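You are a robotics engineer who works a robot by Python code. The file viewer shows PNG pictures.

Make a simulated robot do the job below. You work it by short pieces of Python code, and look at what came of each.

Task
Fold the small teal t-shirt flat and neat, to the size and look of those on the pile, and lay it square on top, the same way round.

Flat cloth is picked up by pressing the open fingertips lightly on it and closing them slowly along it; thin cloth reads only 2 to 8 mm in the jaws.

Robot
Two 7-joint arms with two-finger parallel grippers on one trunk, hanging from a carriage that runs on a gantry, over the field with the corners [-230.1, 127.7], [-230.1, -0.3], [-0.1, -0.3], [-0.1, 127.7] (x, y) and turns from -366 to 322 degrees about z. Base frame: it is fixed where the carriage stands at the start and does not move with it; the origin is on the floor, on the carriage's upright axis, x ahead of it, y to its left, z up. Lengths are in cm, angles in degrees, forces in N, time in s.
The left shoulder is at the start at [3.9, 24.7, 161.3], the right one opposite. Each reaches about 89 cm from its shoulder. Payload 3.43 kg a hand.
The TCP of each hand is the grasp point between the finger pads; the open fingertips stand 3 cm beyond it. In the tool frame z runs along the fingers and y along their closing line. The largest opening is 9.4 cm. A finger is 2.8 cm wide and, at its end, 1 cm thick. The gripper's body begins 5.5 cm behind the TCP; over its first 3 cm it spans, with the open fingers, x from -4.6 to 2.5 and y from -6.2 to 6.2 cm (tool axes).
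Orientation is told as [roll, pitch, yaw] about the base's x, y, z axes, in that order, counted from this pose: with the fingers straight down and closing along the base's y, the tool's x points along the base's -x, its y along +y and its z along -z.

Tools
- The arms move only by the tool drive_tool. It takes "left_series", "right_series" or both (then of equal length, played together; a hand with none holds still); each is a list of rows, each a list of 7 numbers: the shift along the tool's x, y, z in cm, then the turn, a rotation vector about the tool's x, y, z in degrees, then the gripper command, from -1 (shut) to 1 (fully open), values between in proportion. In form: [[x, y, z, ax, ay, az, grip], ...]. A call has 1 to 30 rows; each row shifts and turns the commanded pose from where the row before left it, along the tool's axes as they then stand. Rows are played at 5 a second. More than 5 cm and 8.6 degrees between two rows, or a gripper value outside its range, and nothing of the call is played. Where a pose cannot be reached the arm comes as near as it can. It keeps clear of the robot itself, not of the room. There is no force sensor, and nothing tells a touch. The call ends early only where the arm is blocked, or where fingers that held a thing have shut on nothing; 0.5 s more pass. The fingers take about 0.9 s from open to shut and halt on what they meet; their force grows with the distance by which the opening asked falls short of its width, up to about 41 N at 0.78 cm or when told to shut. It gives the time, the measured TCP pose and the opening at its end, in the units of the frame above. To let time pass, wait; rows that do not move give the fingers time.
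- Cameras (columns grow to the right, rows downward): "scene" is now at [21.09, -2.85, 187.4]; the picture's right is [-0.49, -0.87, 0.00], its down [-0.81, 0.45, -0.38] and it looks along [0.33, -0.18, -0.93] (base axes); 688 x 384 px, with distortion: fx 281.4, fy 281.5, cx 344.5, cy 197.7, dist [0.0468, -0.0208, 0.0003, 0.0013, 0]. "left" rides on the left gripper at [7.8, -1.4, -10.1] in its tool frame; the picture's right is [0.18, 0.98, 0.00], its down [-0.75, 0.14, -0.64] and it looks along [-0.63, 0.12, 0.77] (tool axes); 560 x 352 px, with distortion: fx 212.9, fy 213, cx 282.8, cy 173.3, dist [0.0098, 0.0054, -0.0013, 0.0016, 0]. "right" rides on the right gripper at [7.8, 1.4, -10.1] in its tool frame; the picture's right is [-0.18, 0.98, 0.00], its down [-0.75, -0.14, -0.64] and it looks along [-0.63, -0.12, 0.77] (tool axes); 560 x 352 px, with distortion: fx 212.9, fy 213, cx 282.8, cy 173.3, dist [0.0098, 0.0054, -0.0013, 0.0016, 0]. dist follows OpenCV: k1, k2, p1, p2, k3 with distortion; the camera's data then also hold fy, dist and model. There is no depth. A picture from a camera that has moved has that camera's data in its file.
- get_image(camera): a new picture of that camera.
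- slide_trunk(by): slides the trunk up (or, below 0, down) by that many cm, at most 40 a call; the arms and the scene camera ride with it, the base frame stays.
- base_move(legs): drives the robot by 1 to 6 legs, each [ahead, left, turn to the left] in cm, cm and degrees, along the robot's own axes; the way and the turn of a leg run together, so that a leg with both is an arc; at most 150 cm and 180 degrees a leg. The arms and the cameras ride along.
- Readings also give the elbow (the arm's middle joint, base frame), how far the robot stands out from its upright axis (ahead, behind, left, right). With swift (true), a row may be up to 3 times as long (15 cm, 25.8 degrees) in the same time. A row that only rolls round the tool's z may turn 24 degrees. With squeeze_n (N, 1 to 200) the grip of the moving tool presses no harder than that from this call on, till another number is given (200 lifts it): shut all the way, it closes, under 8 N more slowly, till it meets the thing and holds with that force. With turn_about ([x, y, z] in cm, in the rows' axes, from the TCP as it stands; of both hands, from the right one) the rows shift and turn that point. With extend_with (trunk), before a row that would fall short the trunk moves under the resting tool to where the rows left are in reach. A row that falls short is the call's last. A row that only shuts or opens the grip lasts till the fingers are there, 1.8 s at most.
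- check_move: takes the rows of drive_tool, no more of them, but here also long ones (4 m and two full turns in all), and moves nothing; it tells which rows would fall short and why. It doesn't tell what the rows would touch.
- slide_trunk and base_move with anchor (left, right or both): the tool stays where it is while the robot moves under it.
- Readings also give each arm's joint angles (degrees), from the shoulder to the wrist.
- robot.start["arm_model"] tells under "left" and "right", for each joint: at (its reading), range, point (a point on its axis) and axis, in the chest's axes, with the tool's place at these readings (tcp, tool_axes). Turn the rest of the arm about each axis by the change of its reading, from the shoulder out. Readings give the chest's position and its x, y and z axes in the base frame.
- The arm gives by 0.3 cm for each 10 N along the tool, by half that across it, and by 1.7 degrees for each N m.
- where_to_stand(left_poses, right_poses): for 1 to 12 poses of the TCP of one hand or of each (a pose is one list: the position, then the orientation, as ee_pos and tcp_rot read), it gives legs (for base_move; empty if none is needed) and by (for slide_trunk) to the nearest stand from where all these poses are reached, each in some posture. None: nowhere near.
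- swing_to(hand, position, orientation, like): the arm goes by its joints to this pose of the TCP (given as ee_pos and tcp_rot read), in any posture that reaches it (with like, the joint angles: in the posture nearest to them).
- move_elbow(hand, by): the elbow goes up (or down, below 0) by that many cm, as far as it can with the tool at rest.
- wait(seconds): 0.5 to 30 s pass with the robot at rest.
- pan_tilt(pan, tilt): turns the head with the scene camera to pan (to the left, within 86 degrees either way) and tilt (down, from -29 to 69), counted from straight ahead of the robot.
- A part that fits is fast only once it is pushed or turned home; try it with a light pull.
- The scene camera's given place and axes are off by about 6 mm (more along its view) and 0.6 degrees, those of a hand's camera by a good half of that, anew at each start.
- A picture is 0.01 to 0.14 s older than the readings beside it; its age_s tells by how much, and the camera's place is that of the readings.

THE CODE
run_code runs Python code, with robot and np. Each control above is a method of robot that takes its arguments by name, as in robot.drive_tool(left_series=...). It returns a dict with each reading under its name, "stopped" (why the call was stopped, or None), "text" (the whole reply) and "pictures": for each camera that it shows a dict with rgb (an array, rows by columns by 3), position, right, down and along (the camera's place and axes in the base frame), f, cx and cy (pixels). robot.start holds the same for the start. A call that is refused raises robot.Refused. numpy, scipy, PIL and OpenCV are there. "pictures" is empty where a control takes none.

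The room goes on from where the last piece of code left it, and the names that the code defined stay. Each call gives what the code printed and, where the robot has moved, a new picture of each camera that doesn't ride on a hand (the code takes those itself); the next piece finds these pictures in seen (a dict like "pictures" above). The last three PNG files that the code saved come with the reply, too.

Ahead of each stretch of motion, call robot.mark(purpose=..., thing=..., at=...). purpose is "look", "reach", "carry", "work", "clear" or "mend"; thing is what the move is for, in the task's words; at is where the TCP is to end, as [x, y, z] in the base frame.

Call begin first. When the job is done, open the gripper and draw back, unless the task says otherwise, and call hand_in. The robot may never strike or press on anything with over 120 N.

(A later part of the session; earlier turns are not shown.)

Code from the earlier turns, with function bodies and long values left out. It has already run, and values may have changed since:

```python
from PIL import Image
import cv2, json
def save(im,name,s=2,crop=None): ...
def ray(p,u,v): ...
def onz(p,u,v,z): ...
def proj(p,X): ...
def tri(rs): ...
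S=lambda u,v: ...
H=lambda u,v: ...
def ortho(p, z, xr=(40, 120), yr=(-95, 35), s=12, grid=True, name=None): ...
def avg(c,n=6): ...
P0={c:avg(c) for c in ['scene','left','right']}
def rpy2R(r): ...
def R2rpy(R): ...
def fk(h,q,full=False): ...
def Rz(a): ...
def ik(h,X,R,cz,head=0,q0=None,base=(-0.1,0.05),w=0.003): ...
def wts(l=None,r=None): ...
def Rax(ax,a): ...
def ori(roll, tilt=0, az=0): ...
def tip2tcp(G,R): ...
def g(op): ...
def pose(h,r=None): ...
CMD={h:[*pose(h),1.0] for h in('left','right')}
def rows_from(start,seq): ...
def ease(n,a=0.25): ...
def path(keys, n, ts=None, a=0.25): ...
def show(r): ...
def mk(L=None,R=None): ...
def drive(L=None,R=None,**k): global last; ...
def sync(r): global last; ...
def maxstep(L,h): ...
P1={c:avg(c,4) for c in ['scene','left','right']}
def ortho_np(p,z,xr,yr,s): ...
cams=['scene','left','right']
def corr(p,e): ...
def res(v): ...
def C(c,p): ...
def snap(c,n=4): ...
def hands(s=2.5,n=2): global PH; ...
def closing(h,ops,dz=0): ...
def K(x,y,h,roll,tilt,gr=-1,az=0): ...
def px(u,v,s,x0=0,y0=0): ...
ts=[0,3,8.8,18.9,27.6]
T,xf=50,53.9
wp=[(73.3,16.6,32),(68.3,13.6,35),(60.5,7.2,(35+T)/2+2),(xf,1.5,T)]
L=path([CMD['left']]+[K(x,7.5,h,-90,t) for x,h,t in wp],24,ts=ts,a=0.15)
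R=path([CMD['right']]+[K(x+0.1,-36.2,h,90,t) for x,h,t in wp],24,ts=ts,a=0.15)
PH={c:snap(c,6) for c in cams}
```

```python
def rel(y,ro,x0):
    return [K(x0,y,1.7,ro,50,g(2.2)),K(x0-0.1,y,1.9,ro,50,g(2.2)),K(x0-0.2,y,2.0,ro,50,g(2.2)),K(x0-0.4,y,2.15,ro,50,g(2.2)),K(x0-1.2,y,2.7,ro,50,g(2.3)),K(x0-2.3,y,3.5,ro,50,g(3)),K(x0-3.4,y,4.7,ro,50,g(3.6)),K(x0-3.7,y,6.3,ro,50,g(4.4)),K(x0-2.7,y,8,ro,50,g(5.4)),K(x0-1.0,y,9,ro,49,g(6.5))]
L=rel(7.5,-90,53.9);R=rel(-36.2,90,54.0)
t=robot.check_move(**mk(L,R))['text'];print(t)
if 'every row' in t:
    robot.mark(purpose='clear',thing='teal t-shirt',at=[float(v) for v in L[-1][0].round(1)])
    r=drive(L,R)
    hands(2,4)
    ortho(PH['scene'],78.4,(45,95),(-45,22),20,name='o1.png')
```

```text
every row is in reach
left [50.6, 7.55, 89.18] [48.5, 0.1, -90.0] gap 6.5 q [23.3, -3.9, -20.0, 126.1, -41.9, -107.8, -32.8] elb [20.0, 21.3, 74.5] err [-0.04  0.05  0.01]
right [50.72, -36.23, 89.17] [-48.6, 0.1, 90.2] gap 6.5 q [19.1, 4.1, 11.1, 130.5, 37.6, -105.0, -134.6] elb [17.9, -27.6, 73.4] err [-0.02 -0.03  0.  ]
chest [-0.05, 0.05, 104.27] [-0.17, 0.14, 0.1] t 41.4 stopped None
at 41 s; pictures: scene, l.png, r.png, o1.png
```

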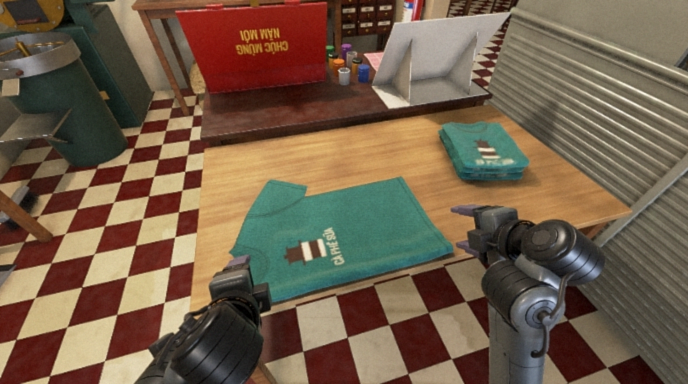

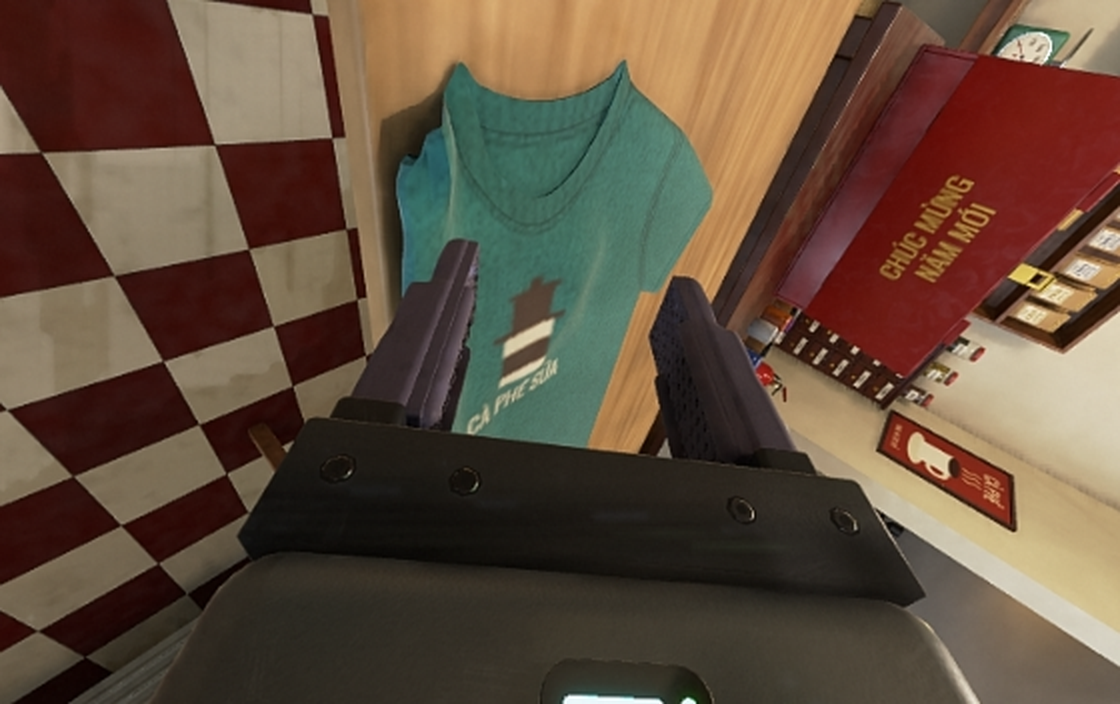

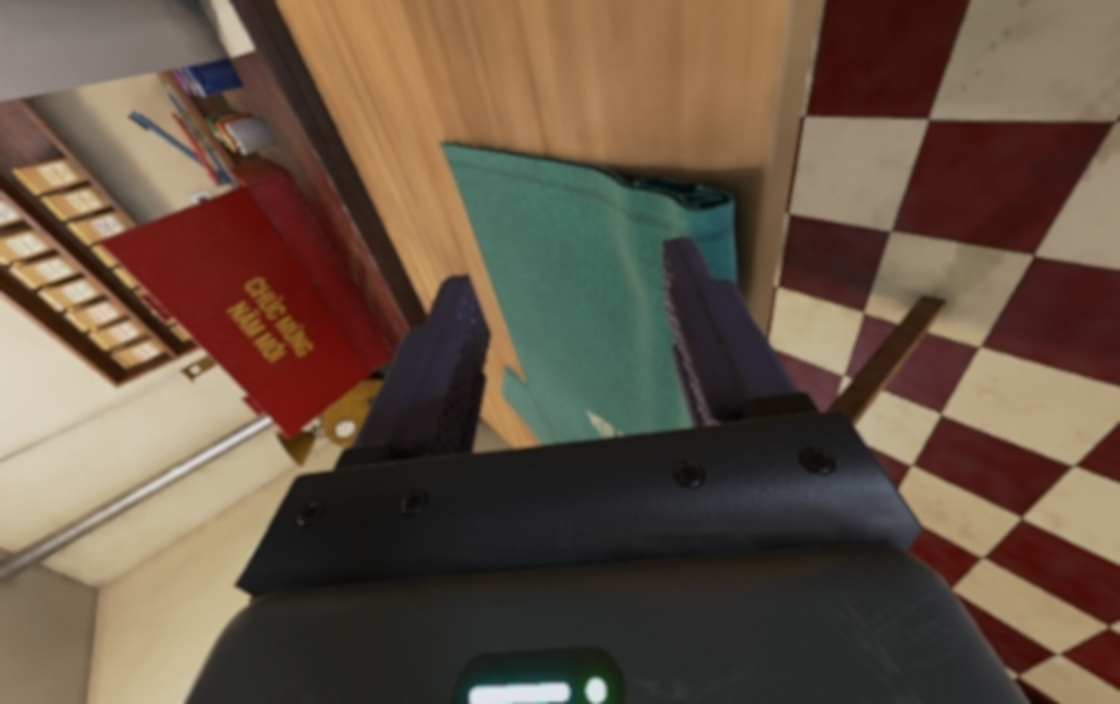

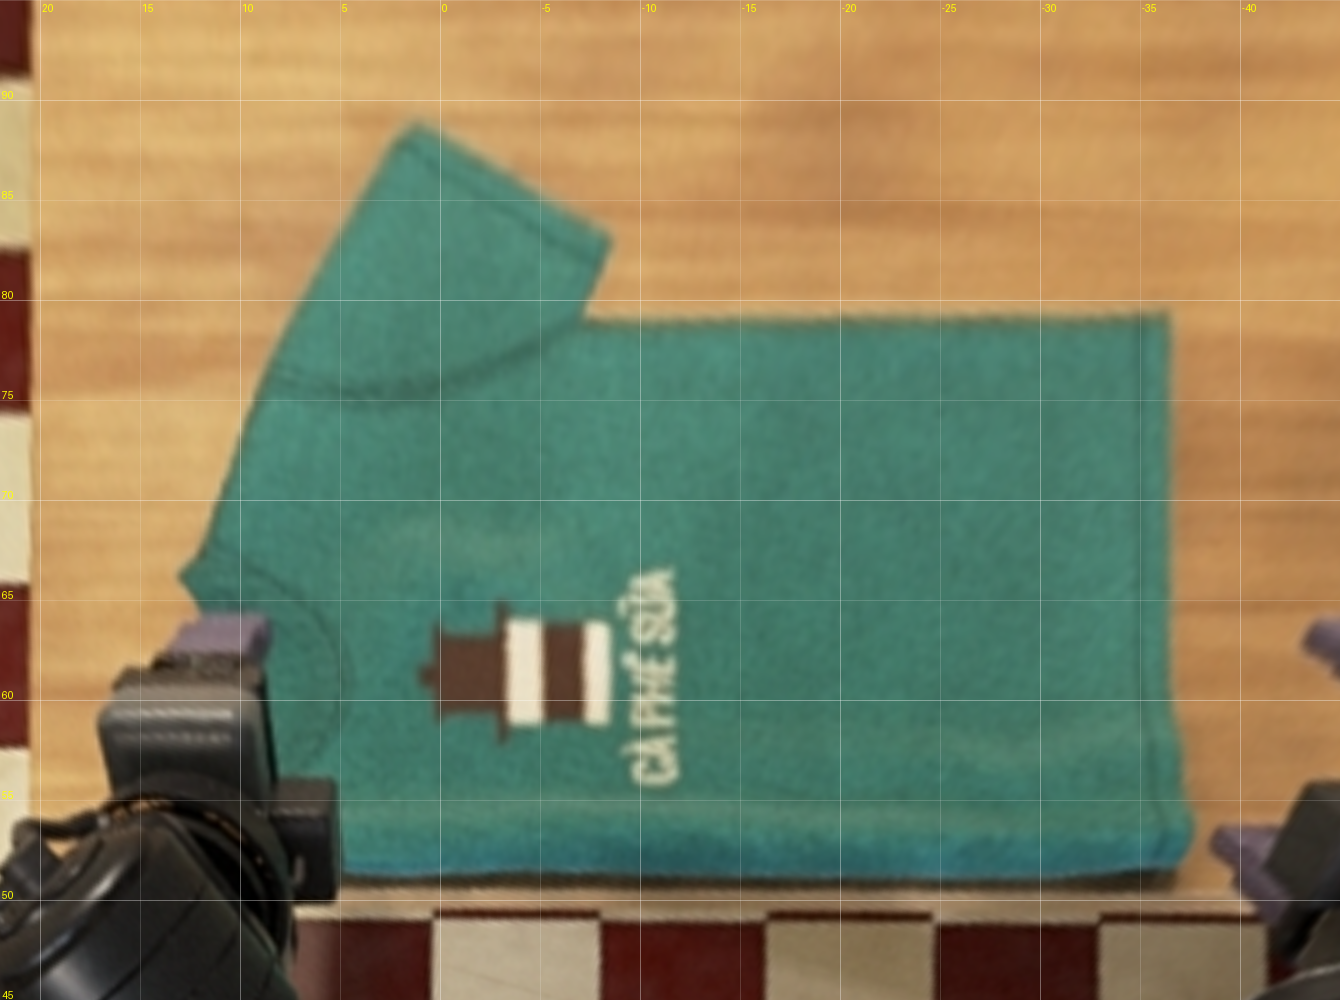

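```python
P6={c:snap(c,8) for c in cams}
sc=[C('scene',P0['scene']),C('scene',P1['scene']),P6['scene']]
# height of the pile's top from the print
best=[]
for z in np.arange(81,86,0.25):
    a=[cv2.GaussianBlur(cv2.cvtColor(ortho_np(p,z,(74,86),(-70,-57),10),cv2.COLOR_RGB2GRAY).astype('f4'),(0,0),2) for p in (sc[1],sc[2])]
    best.append((np.corrcoef(a[0].ravel(),a[1].ravel())[0,1].round(3),z))
print(sorted(best)[-4:])
zp=max(best)[1]
def orthorot(p,z,c,ang,hw=16,hl=17,s=22):
    q=dict(p);Rr=Rz(-ang)
    q['position']=Rr@(p['position']-np.array([c[0],c[1],0]))
    for k in('right','down','along'): q[k]=Rr@p[k]
    return ortho(q,z,(-hl,hl),(-hw,hw),s)
ims=[orthorot(p,zp,(82.3,-64.1),-13) for p in sc[1:]]
I=Image.new('RGB',(1410,750));I.paste(ims[0],(0,0));I.paste(ims[1],(705,0));I.save('o1.png')
save(P6['scene']['rgb'],'s.png',12,(430,110,540,195))
save(P6['right']['rgb'],'r.png',12,(280,65,385,130))
```

```text
[(np.float64(0.915), np.float64(82.25)), (np.float64(0.969), np.float64(83.0)), (np.float64(0.97), np.float64(82.5)), (np.float64(0.989), np.float64(82.75))]
at 41 s; pictures: o1.png, s.png, r.png
```

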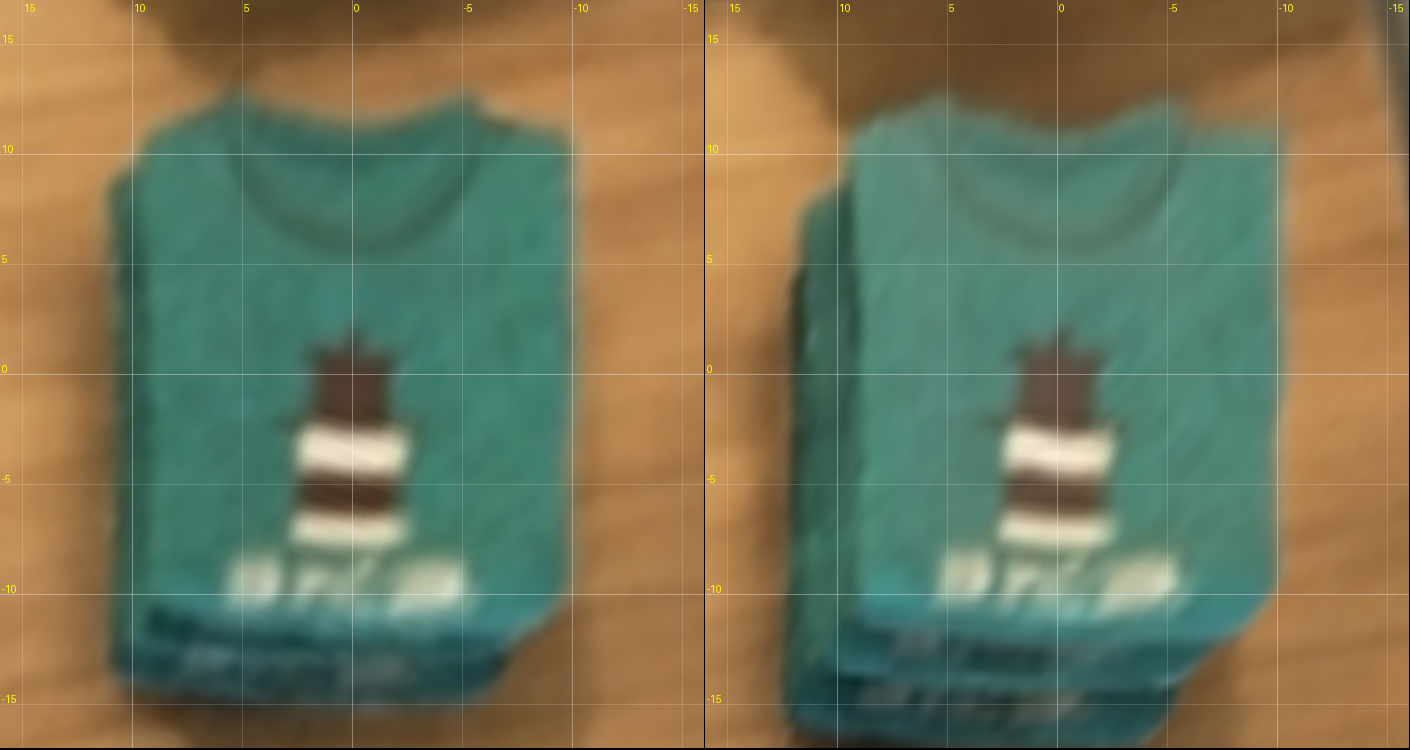

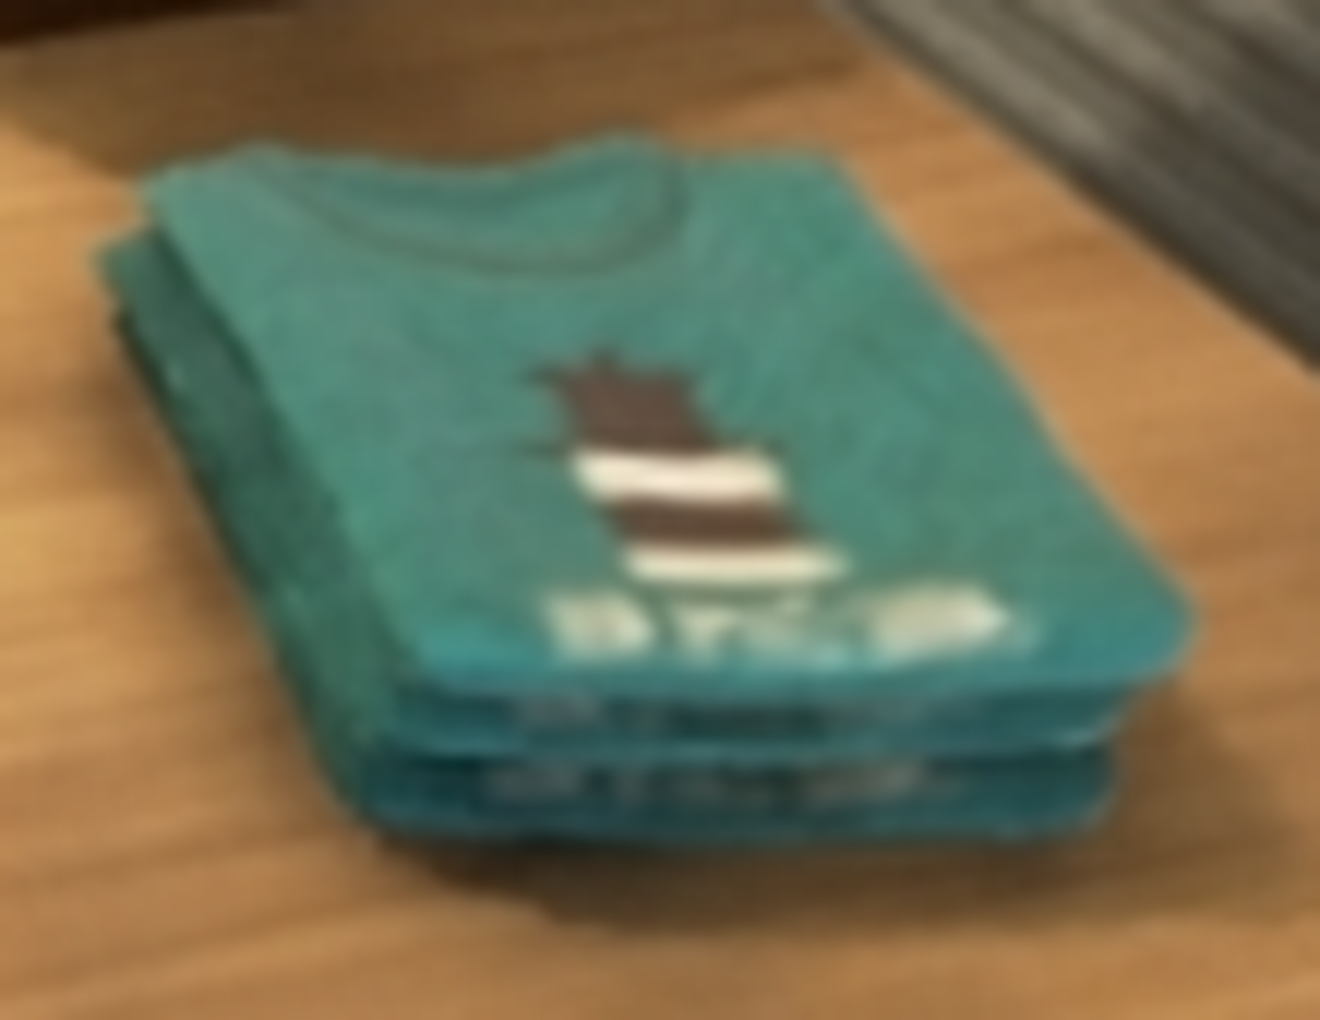

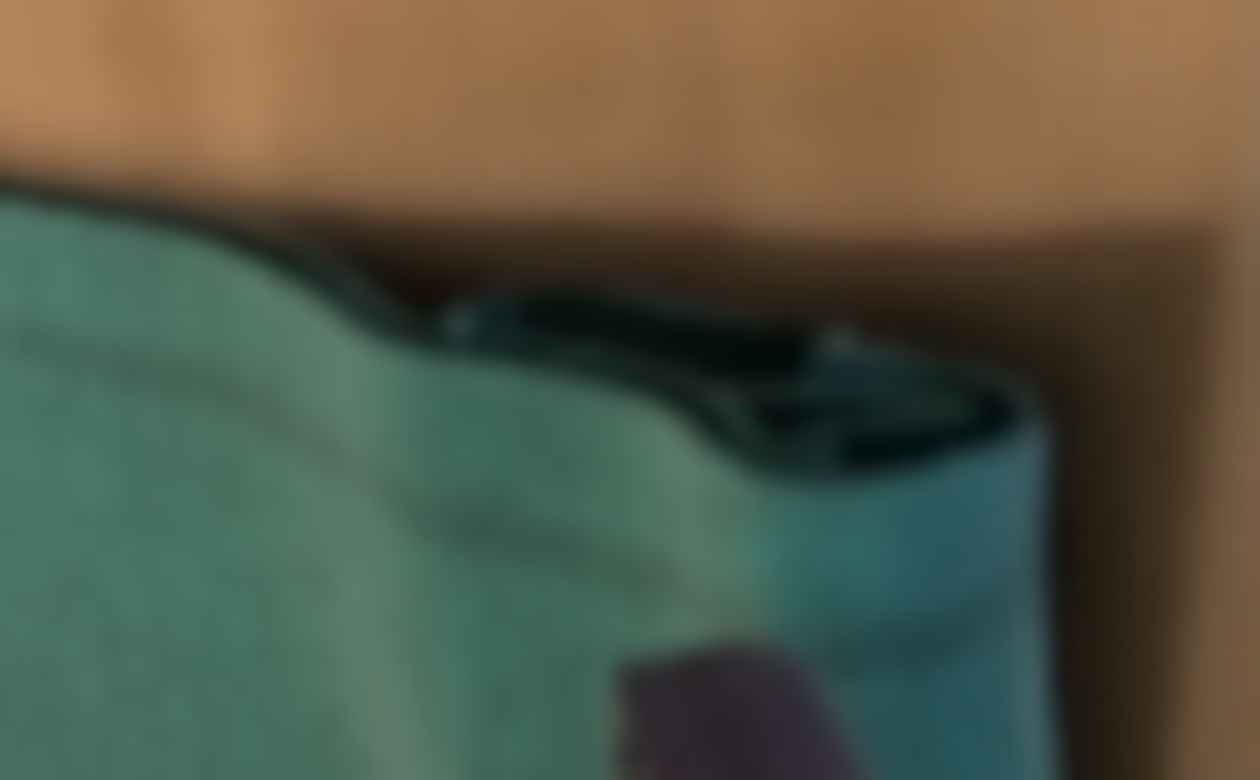

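```python
op=5.6
L=path([CMD['left'],K(63,7.7,7.5,-90,24,g(op)),K(70.6,7.8,2.2,-90,0,g(op))],14)
R=path([CMD['right'],K(63,-35.4,7.5,90,24,g(op)),K(70.8,-35.0,2.2,90,0,g(op))],14)
t=robot.check_move(**mk(L,R))['text'];print(t)
if 'every row' in t:
    robot.mark(purpose='reach',thing='teal t-shirt, far fold line at shoulder and hem',at=[70.7,7.8,81.2])
    r=drive(L,R)
    hands(2,3)
    a=ortho(PH['left'],78.35,(52,84),(-2,18),30);b=ortho(PH['right'],78.35,(52,84),(-46,-26),30)
    I=Image.new('RGB',(1200,960));I.paste(a,(0,0));I.paste(b,(600,0));I.save('o1.png')
```

```text
right hand would fall short: row 8 (row 8: joint 6 at its end (1 is at the shoulder); short by 0.6 cm and 2.0 degrees; another posture of the arm reaches the last pose; with extend_with the robot looks for a place from which the rows are in reach)
at 41 s; pictures: scene
```

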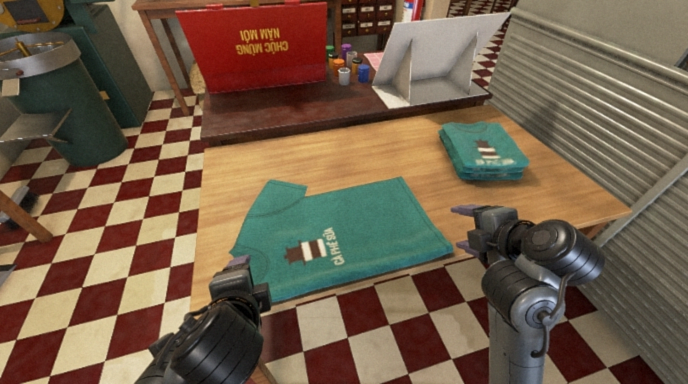

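```python
L=path([CMD['left'],K(65,7.7,6.5,-90,28,g(op)),K(70.6,7.8,2.2,-90,0,g(op))],14)
R=path([CMD['right'],K(65,-35.4,6.5,90,28,g(op)),K(70.8,-35.0,2.2,90,0,g(op))],14)
t=robot.check_move(**mk(L,R))['text'];print(t)
if 'every row' in t:
    robot.mark(purpose='reach',thing='teal t-shirt, far fold line at shoulder and hem',at=[70.7,7.8,81.2])
    r=drive(L,R)
    hands(2,3)
    a=ortho(PH['left'],78.35,(52,84),(-2,18),30);b=ortho(PH['right'],78.35,(52,84),(-46,-26),30)
    I=Image.new('RGB',(1200,960));I.paste(a,(0,0));I.paste(b,(600,0));I.save('o1.png')
```

```text
every row is in reach
left [70.53, 7.86, 83.3] [-0.2, -0.2, -90.2] gap 5.51 q [72.8, -12.5, 1.7, 29.3, -22.2, -103.6, -57.0] elb [36.4, 17.4, 97.4] err [-0.07  0.06 -0.1 ]
right [70.69, -34.94, 83.27] [0.3, 0.2, 90.2] gap 5.59 q [67.9, 8.2, -3.4, 39.0, 19.4, -108.3, -115.1] elb [36.2, -29.2, 94.6] err [-0.11  0.06 -0.13]
chest [-0.11, 0.05, 104.27] [-0.18, 0.14, 0.1] t 44.7 stopped None
at 45 s; pictures: scene, l.png, r.png, o1.png
```

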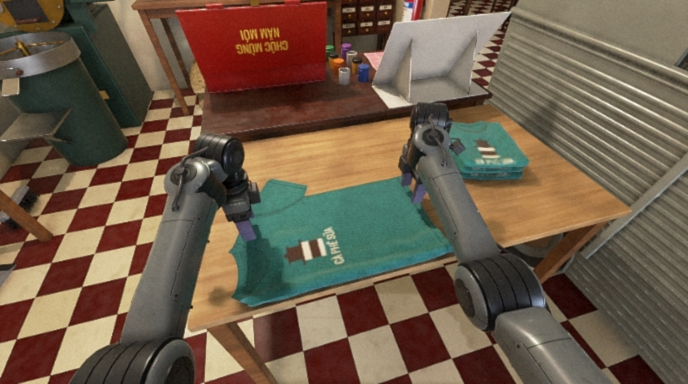

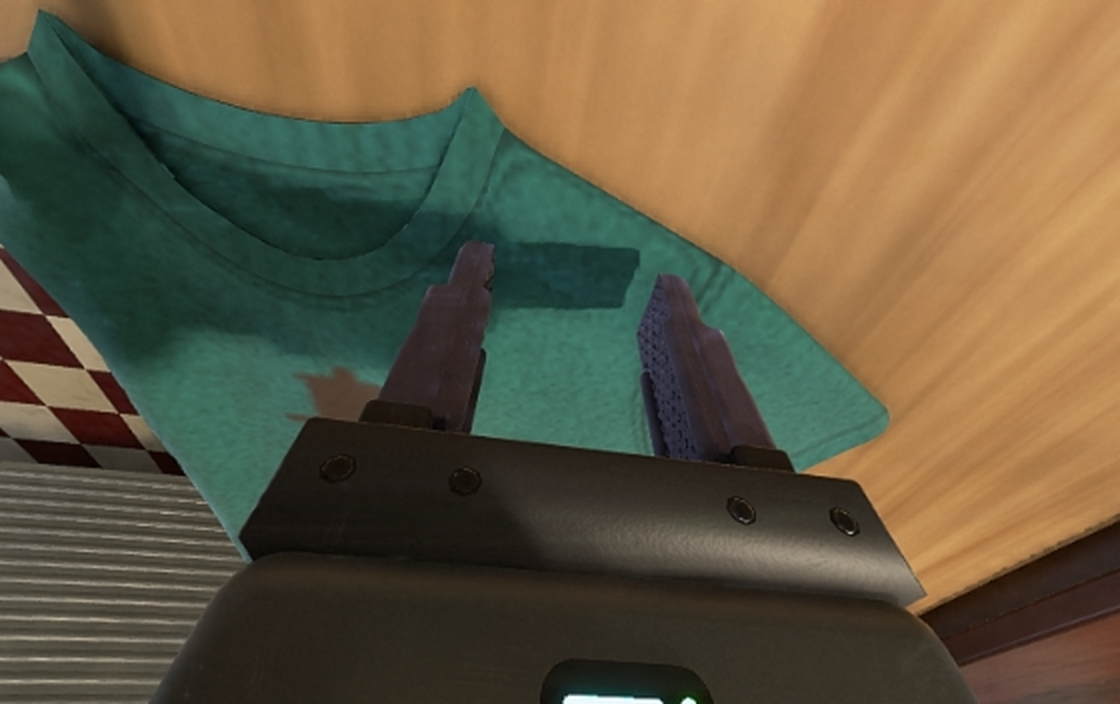

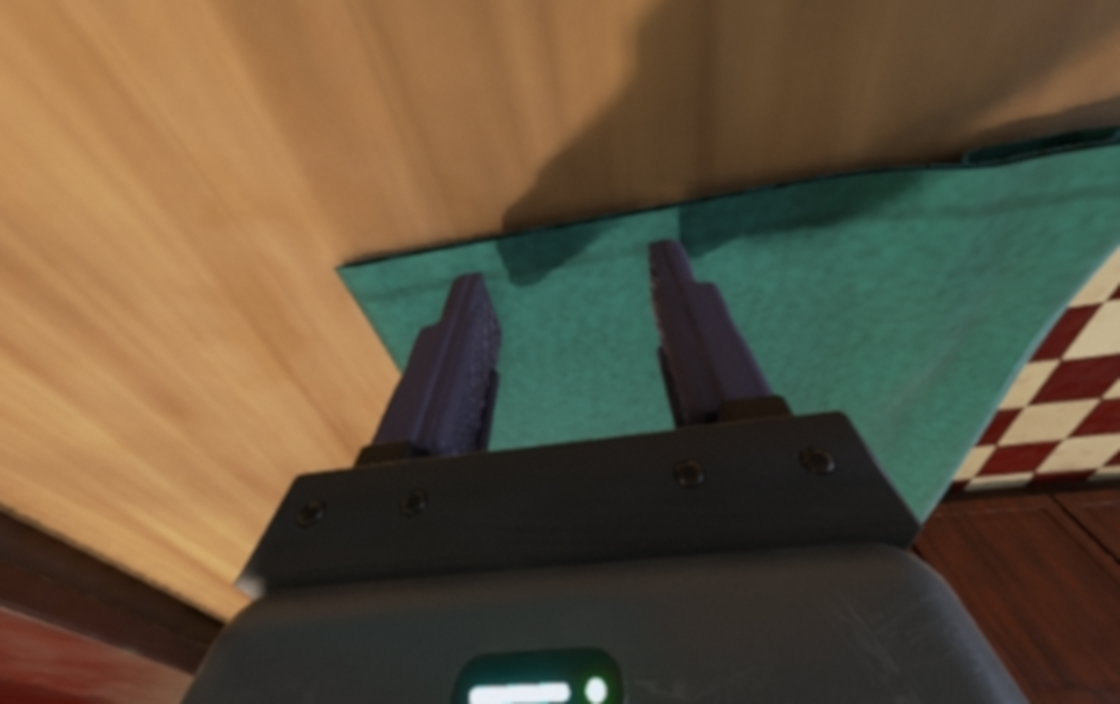

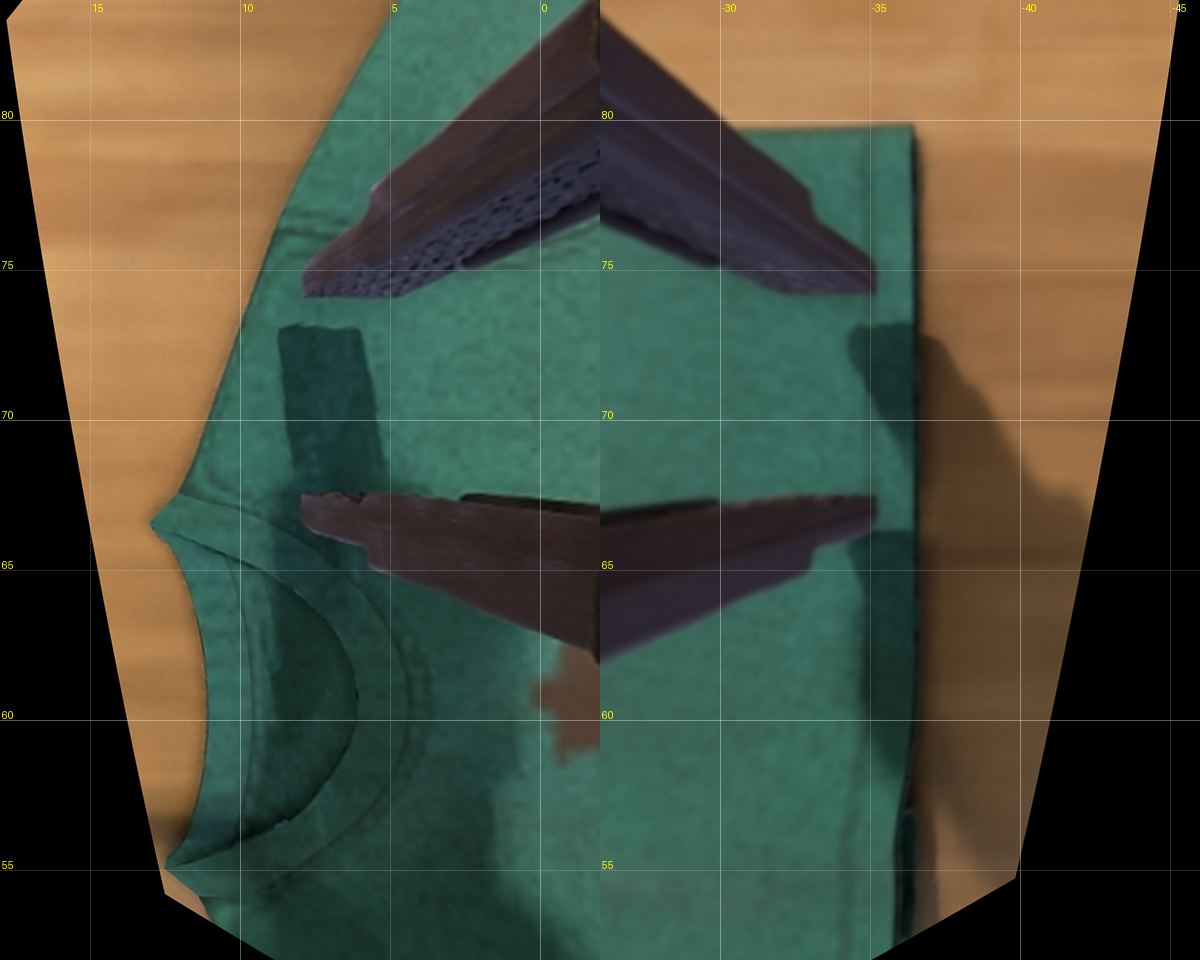

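```python
def pinch(x,y,ro,op,n=9,shift=1.0):
    R=ori(ro,0);z=80.97
    s=[(np.array([x,y,zz]),R,g(op)) for zz in(82.7,82.0,81.45,81.1,z)]
    ops=list(np.linspace(op,1.5,n+1)[1:])+[0,0,0,0]
    prev=[op]+ops[:-1]
    for i,(o,p) in enumerate(zip(ops,prev)):
        s.append((np.array([x-shift*(op-max(p,0.6))/2-0.003*i,y,z]),R,g(o)))
    return s
L=pinch(70.55,7.9,-90,op);R=pinch(71.2,-34.9,90,op)
t=robot.check_move(**mk(L,R))['text'];print(t)
if 'every row' in t:
    robot.mark(purpose='work',thing='teal t-shirt: pinch the far fold line',at=[68.0,7.9,81.2])
    r=drive(L,R)
    hands(2,3)
    save(PH['scene']['rgb'],'s.png',5,(200,130,480,320))
```

```text
every row is in reach
left [68.2, 7.86, 81.25] [0.2, 0.0, -90.3] gap 0.57 q [62.5, -13.8, 2.9, 44.9, -27.2, -109.9, -53.5] elb [34.6, 16.7, 91.8] err [ 0.19 -0.04  0.28]
right [68.92, -34.91, 81.22] [0.1, -0.1, 90.1] gap 0.42 q [60.6, 9.0, -3.3, 49.3, 20.4, -111.5, -115.5] elb [34.6, -29.7, 90.6] err [ 0.26 -0.01  0.25]
chest [0.06, 0.04, 104.28] [-0.17, 0.14, 0.1] t 49.1 stopped None
at 49 s; pictures: scene, l.png, r.png, s.png
```

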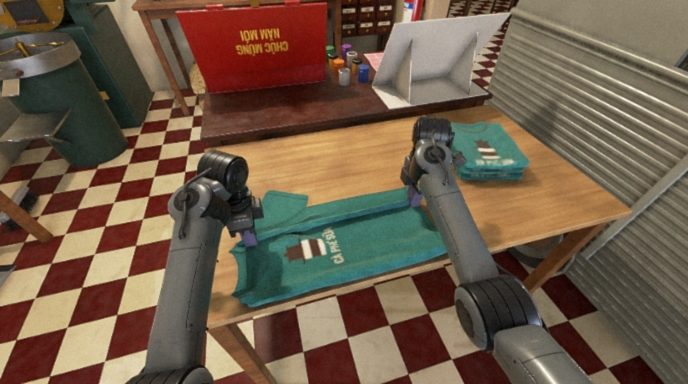

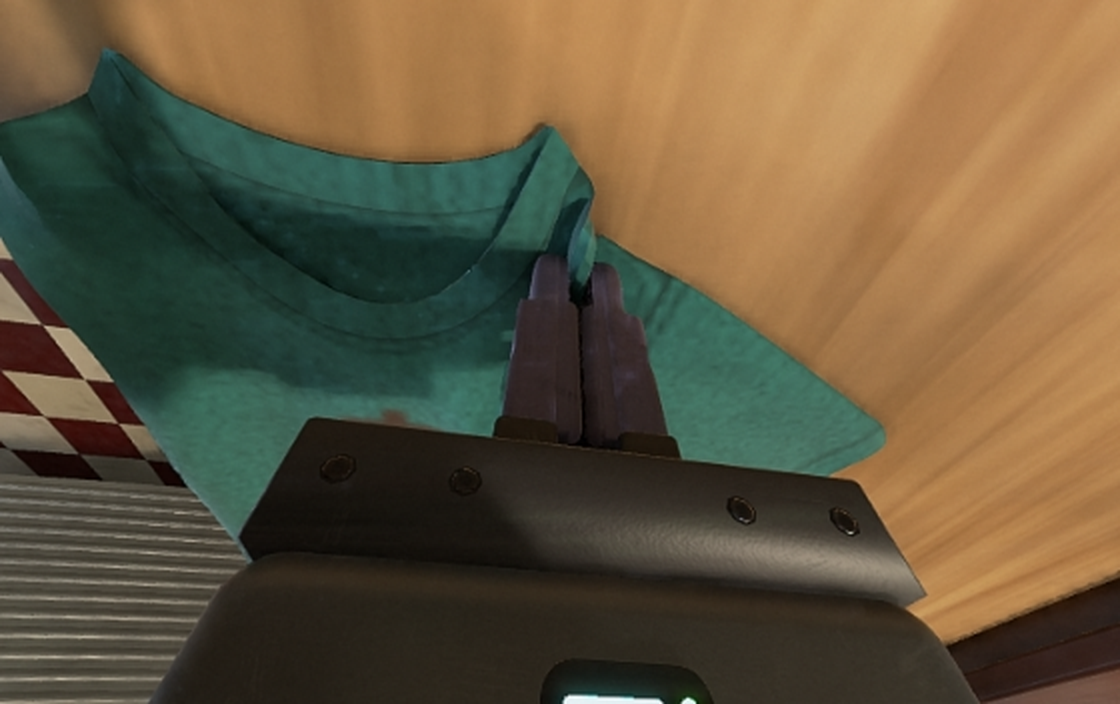

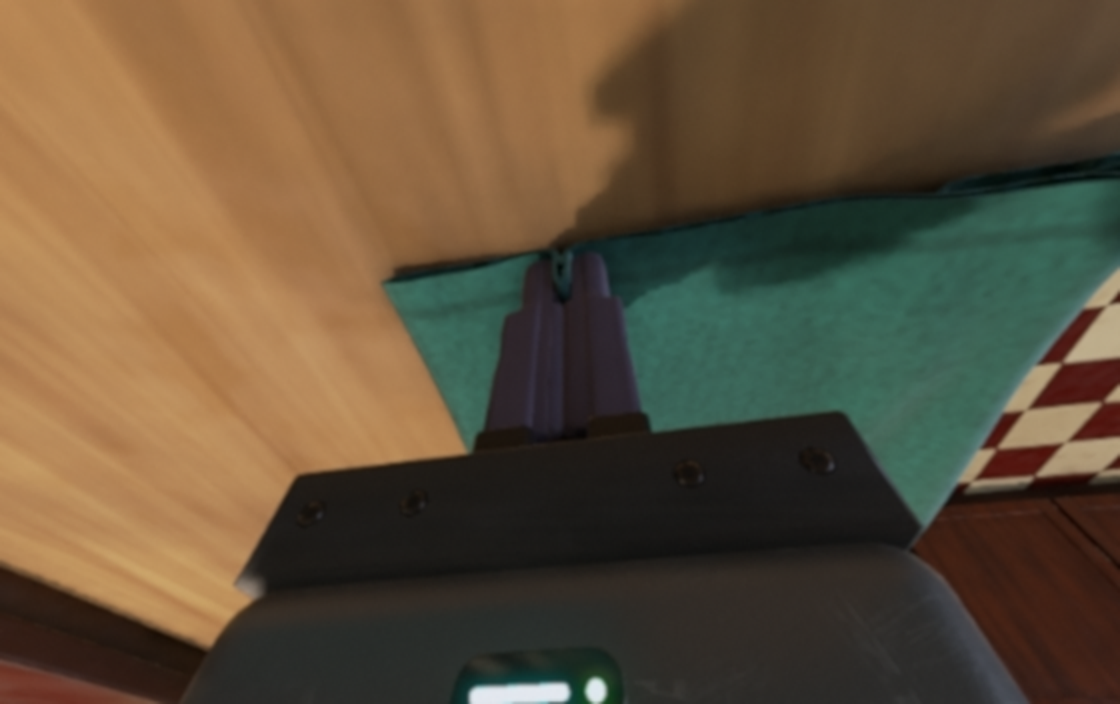

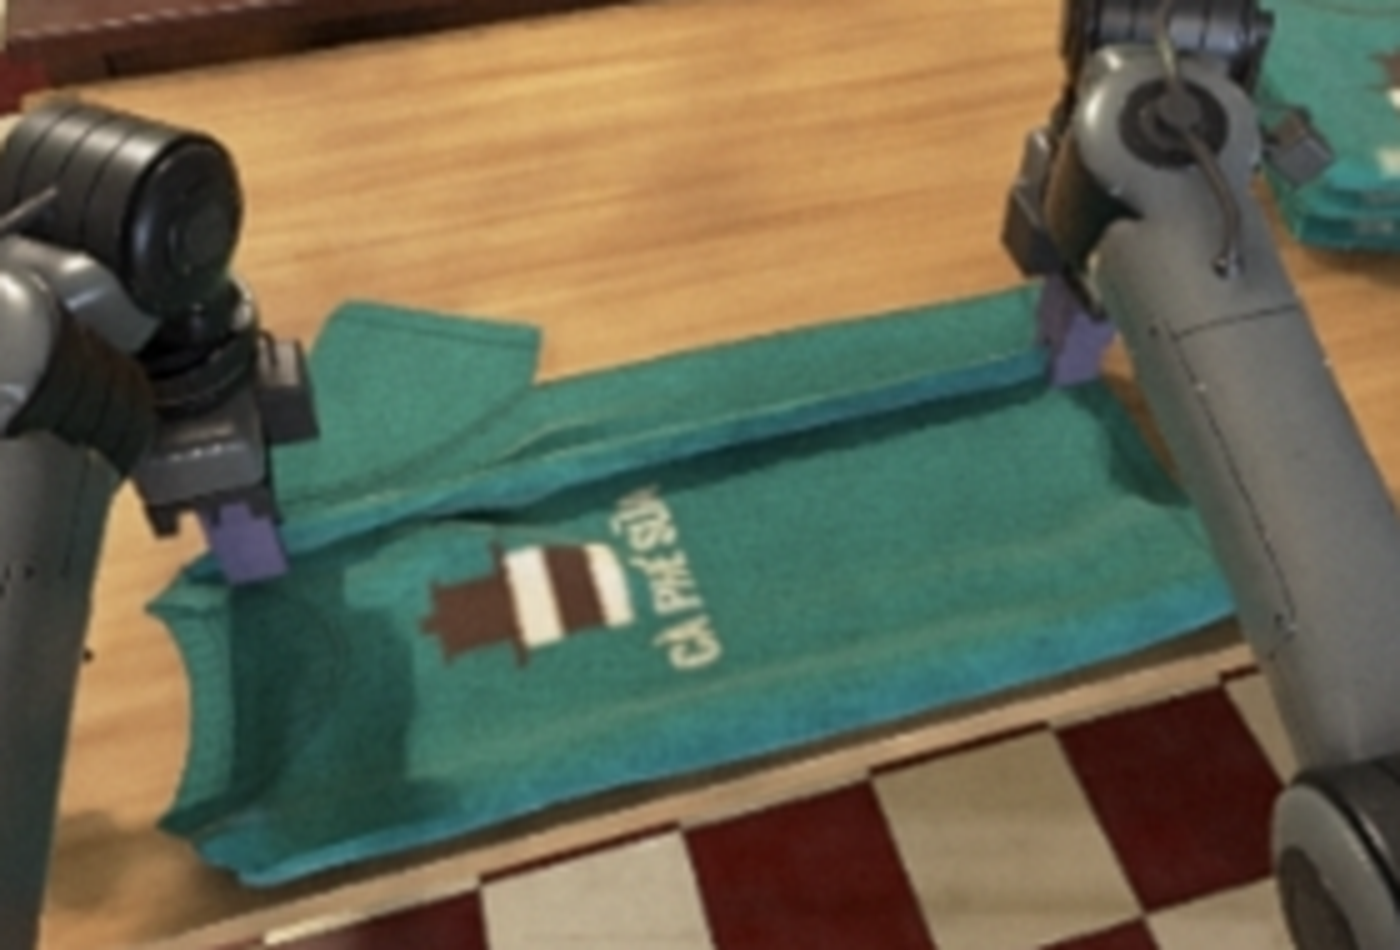

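```python
save(PH['right']['rgb'],'r.png',12,(230,100,340,170))
robot.mark(purpose='work',thing='teal t-shirt: fold the far side under',at=[52,7.9,99.3])
r=robot.slide_trunk(by=11.5,anchor='both');sync(r);show(r)
wp=[(65.5,6.5,10),(60,13.5,22),(53.0,18.6,31)]
L=path([CMD['left']]+[K(x,8.0,h,-90,t) for x,h,t in wp],20)
R=path([CMD['right']]+[K(x+0.6,-35.1,h,90,t) for x,h,t in wp],20)
print(robot.check_move(**mk(L,R))['text'])
```

```text
left [68.17, 7.86, 81.24] [0.0, 0.0, -90.3] gap 0.57 q [58.7, -10.6, -4.4, 34.3, -25.3, -94.0, -53.7] elb [33.9, 18.2, 101.0] err [0. 0. 0.]
right [68.85, -34.93, 81.21] [0.1, -0.1, 90.2] gap 0.42 q [56.0, 6.3, 1.3, 39.9, 22.0, -96.6, -118.0] elb [33.6, -28.3, 99.4] err [0. 0. 0.]
chest [0.01, 0.03, 115.64] [-0.17, 0.14, 0.1] t 51.4 stopped None
left hand would fall short: row 16, 17, 18, 19 (row 16: joint 6 at its end (1 is at the shoulder); short by 1.0 cm and 1.0 degrees; another posture of the arm reaches the last pose; with extend_with the robot looks for a place from which the rows are in reach)
right hand would fall short: row 16, 17, 18 (row 16: joint 6 at its end (1 is at the shoulder); short by 0.9 cm and 1.0 degrees; another posture of the arm reaches the last pose; with extend_with the robot looks for a place from which the rows are in reach)
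at 51 s; pictures: scene, r.png
```

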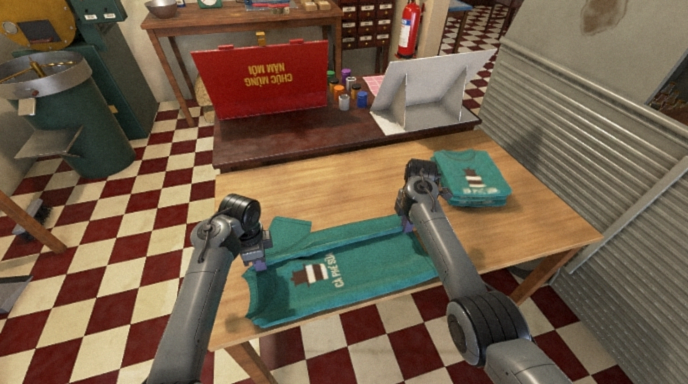

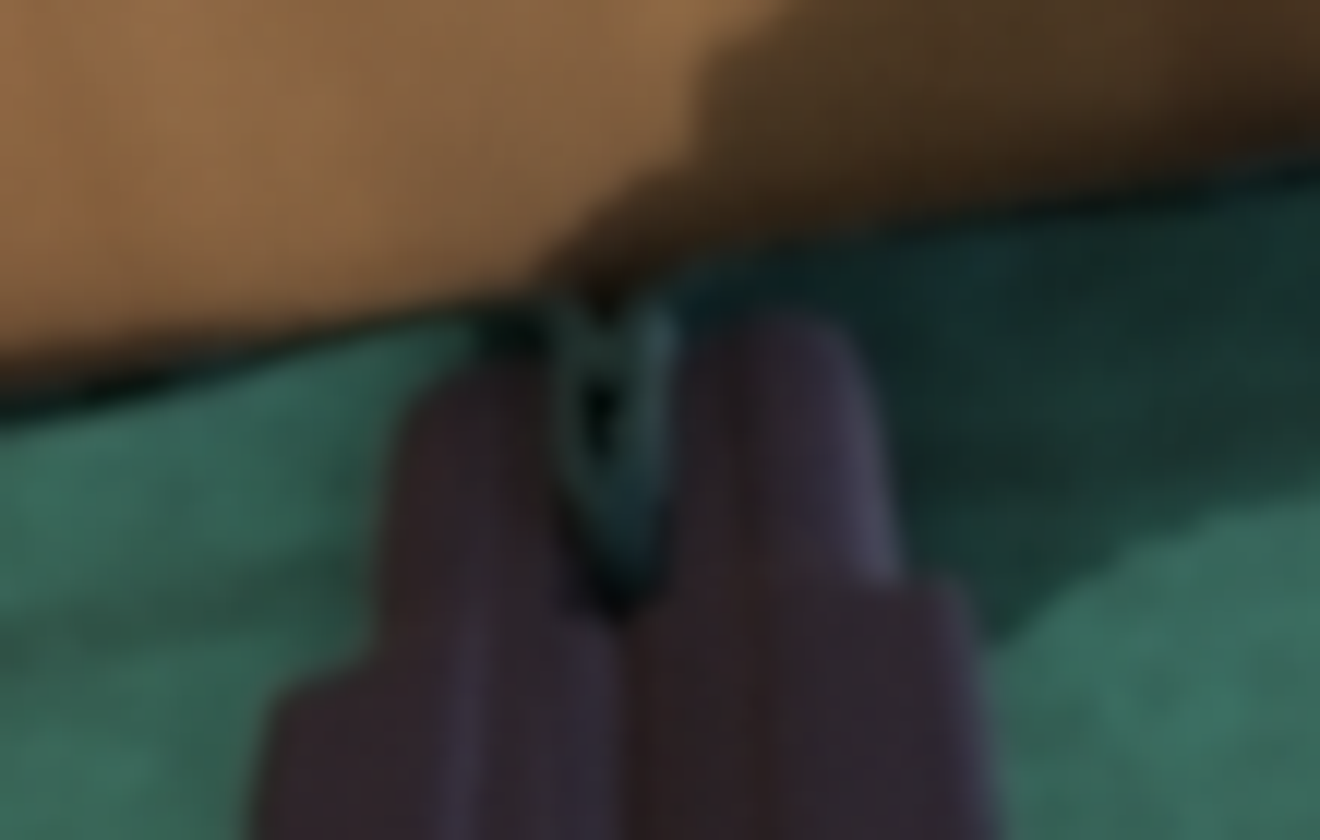

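```python
print('far hem corner',onz(PH['right'],*px(384,283,2),78.35))
for T in (35,38,41):
    wp=[(65.5,6.5,12),(60,13.5,T-8),(53.0,18.6,T)]
    L=path([CMD['left']]+[K(x,8.0,h,-90,t) for x,h,t in wp],20)
    R=path([CMD['right']]+[K(x+0.6,-35.1,h,90,t) for x,h,t in wp],20)
    t=robot.check_move(**mk(L,R))['text'];print(T,t)
    if 'every row' in t: break
```

```text
far hem corner [ 75.2473986  -36.41958366  78.35      ]
35 every row is in reach
at 51 s; pictures: scene
```

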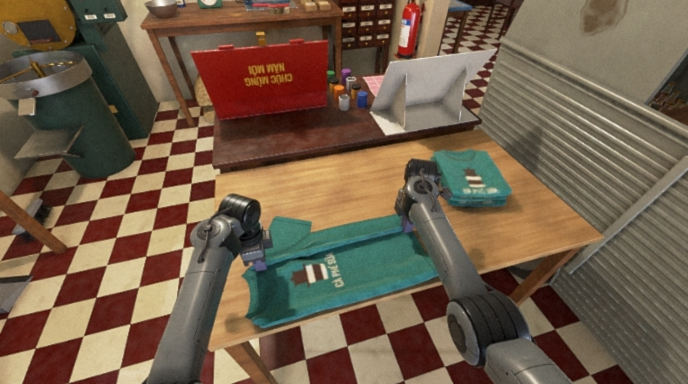

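```python
r=drive(L,R)
hands(2,3)
save(PH['scene']['rgb'],'s.png',4,(170,130,520,384))
```

```text
left [51.12, 7.93, 98.91] [34.8, 0.1, -89.6] gap 0.53 q [26.7, -3.4, -22.9, 120.6, -15.6, -115.3, -53.3] elb [21.6, 21.4, 86.8] err [-0.16 -0.07 -0.35]
right [51.71, -34.95, 99.04] [-34.8, 0.3, 89.7] gap 0.42 q [22.9, 10.8, 6.0, 123.6, 27.6, -115.2, -119.0] elb [19.7, -31.2, 86.3] err [-0.17  0.15 -0.22]
chest [-0.07, 0.05, 115.68] [-0.17, 0.14, 0.1] t 55.9 stopped None
at 61 s; pictures: scene, l.png, r.png, s.png
```

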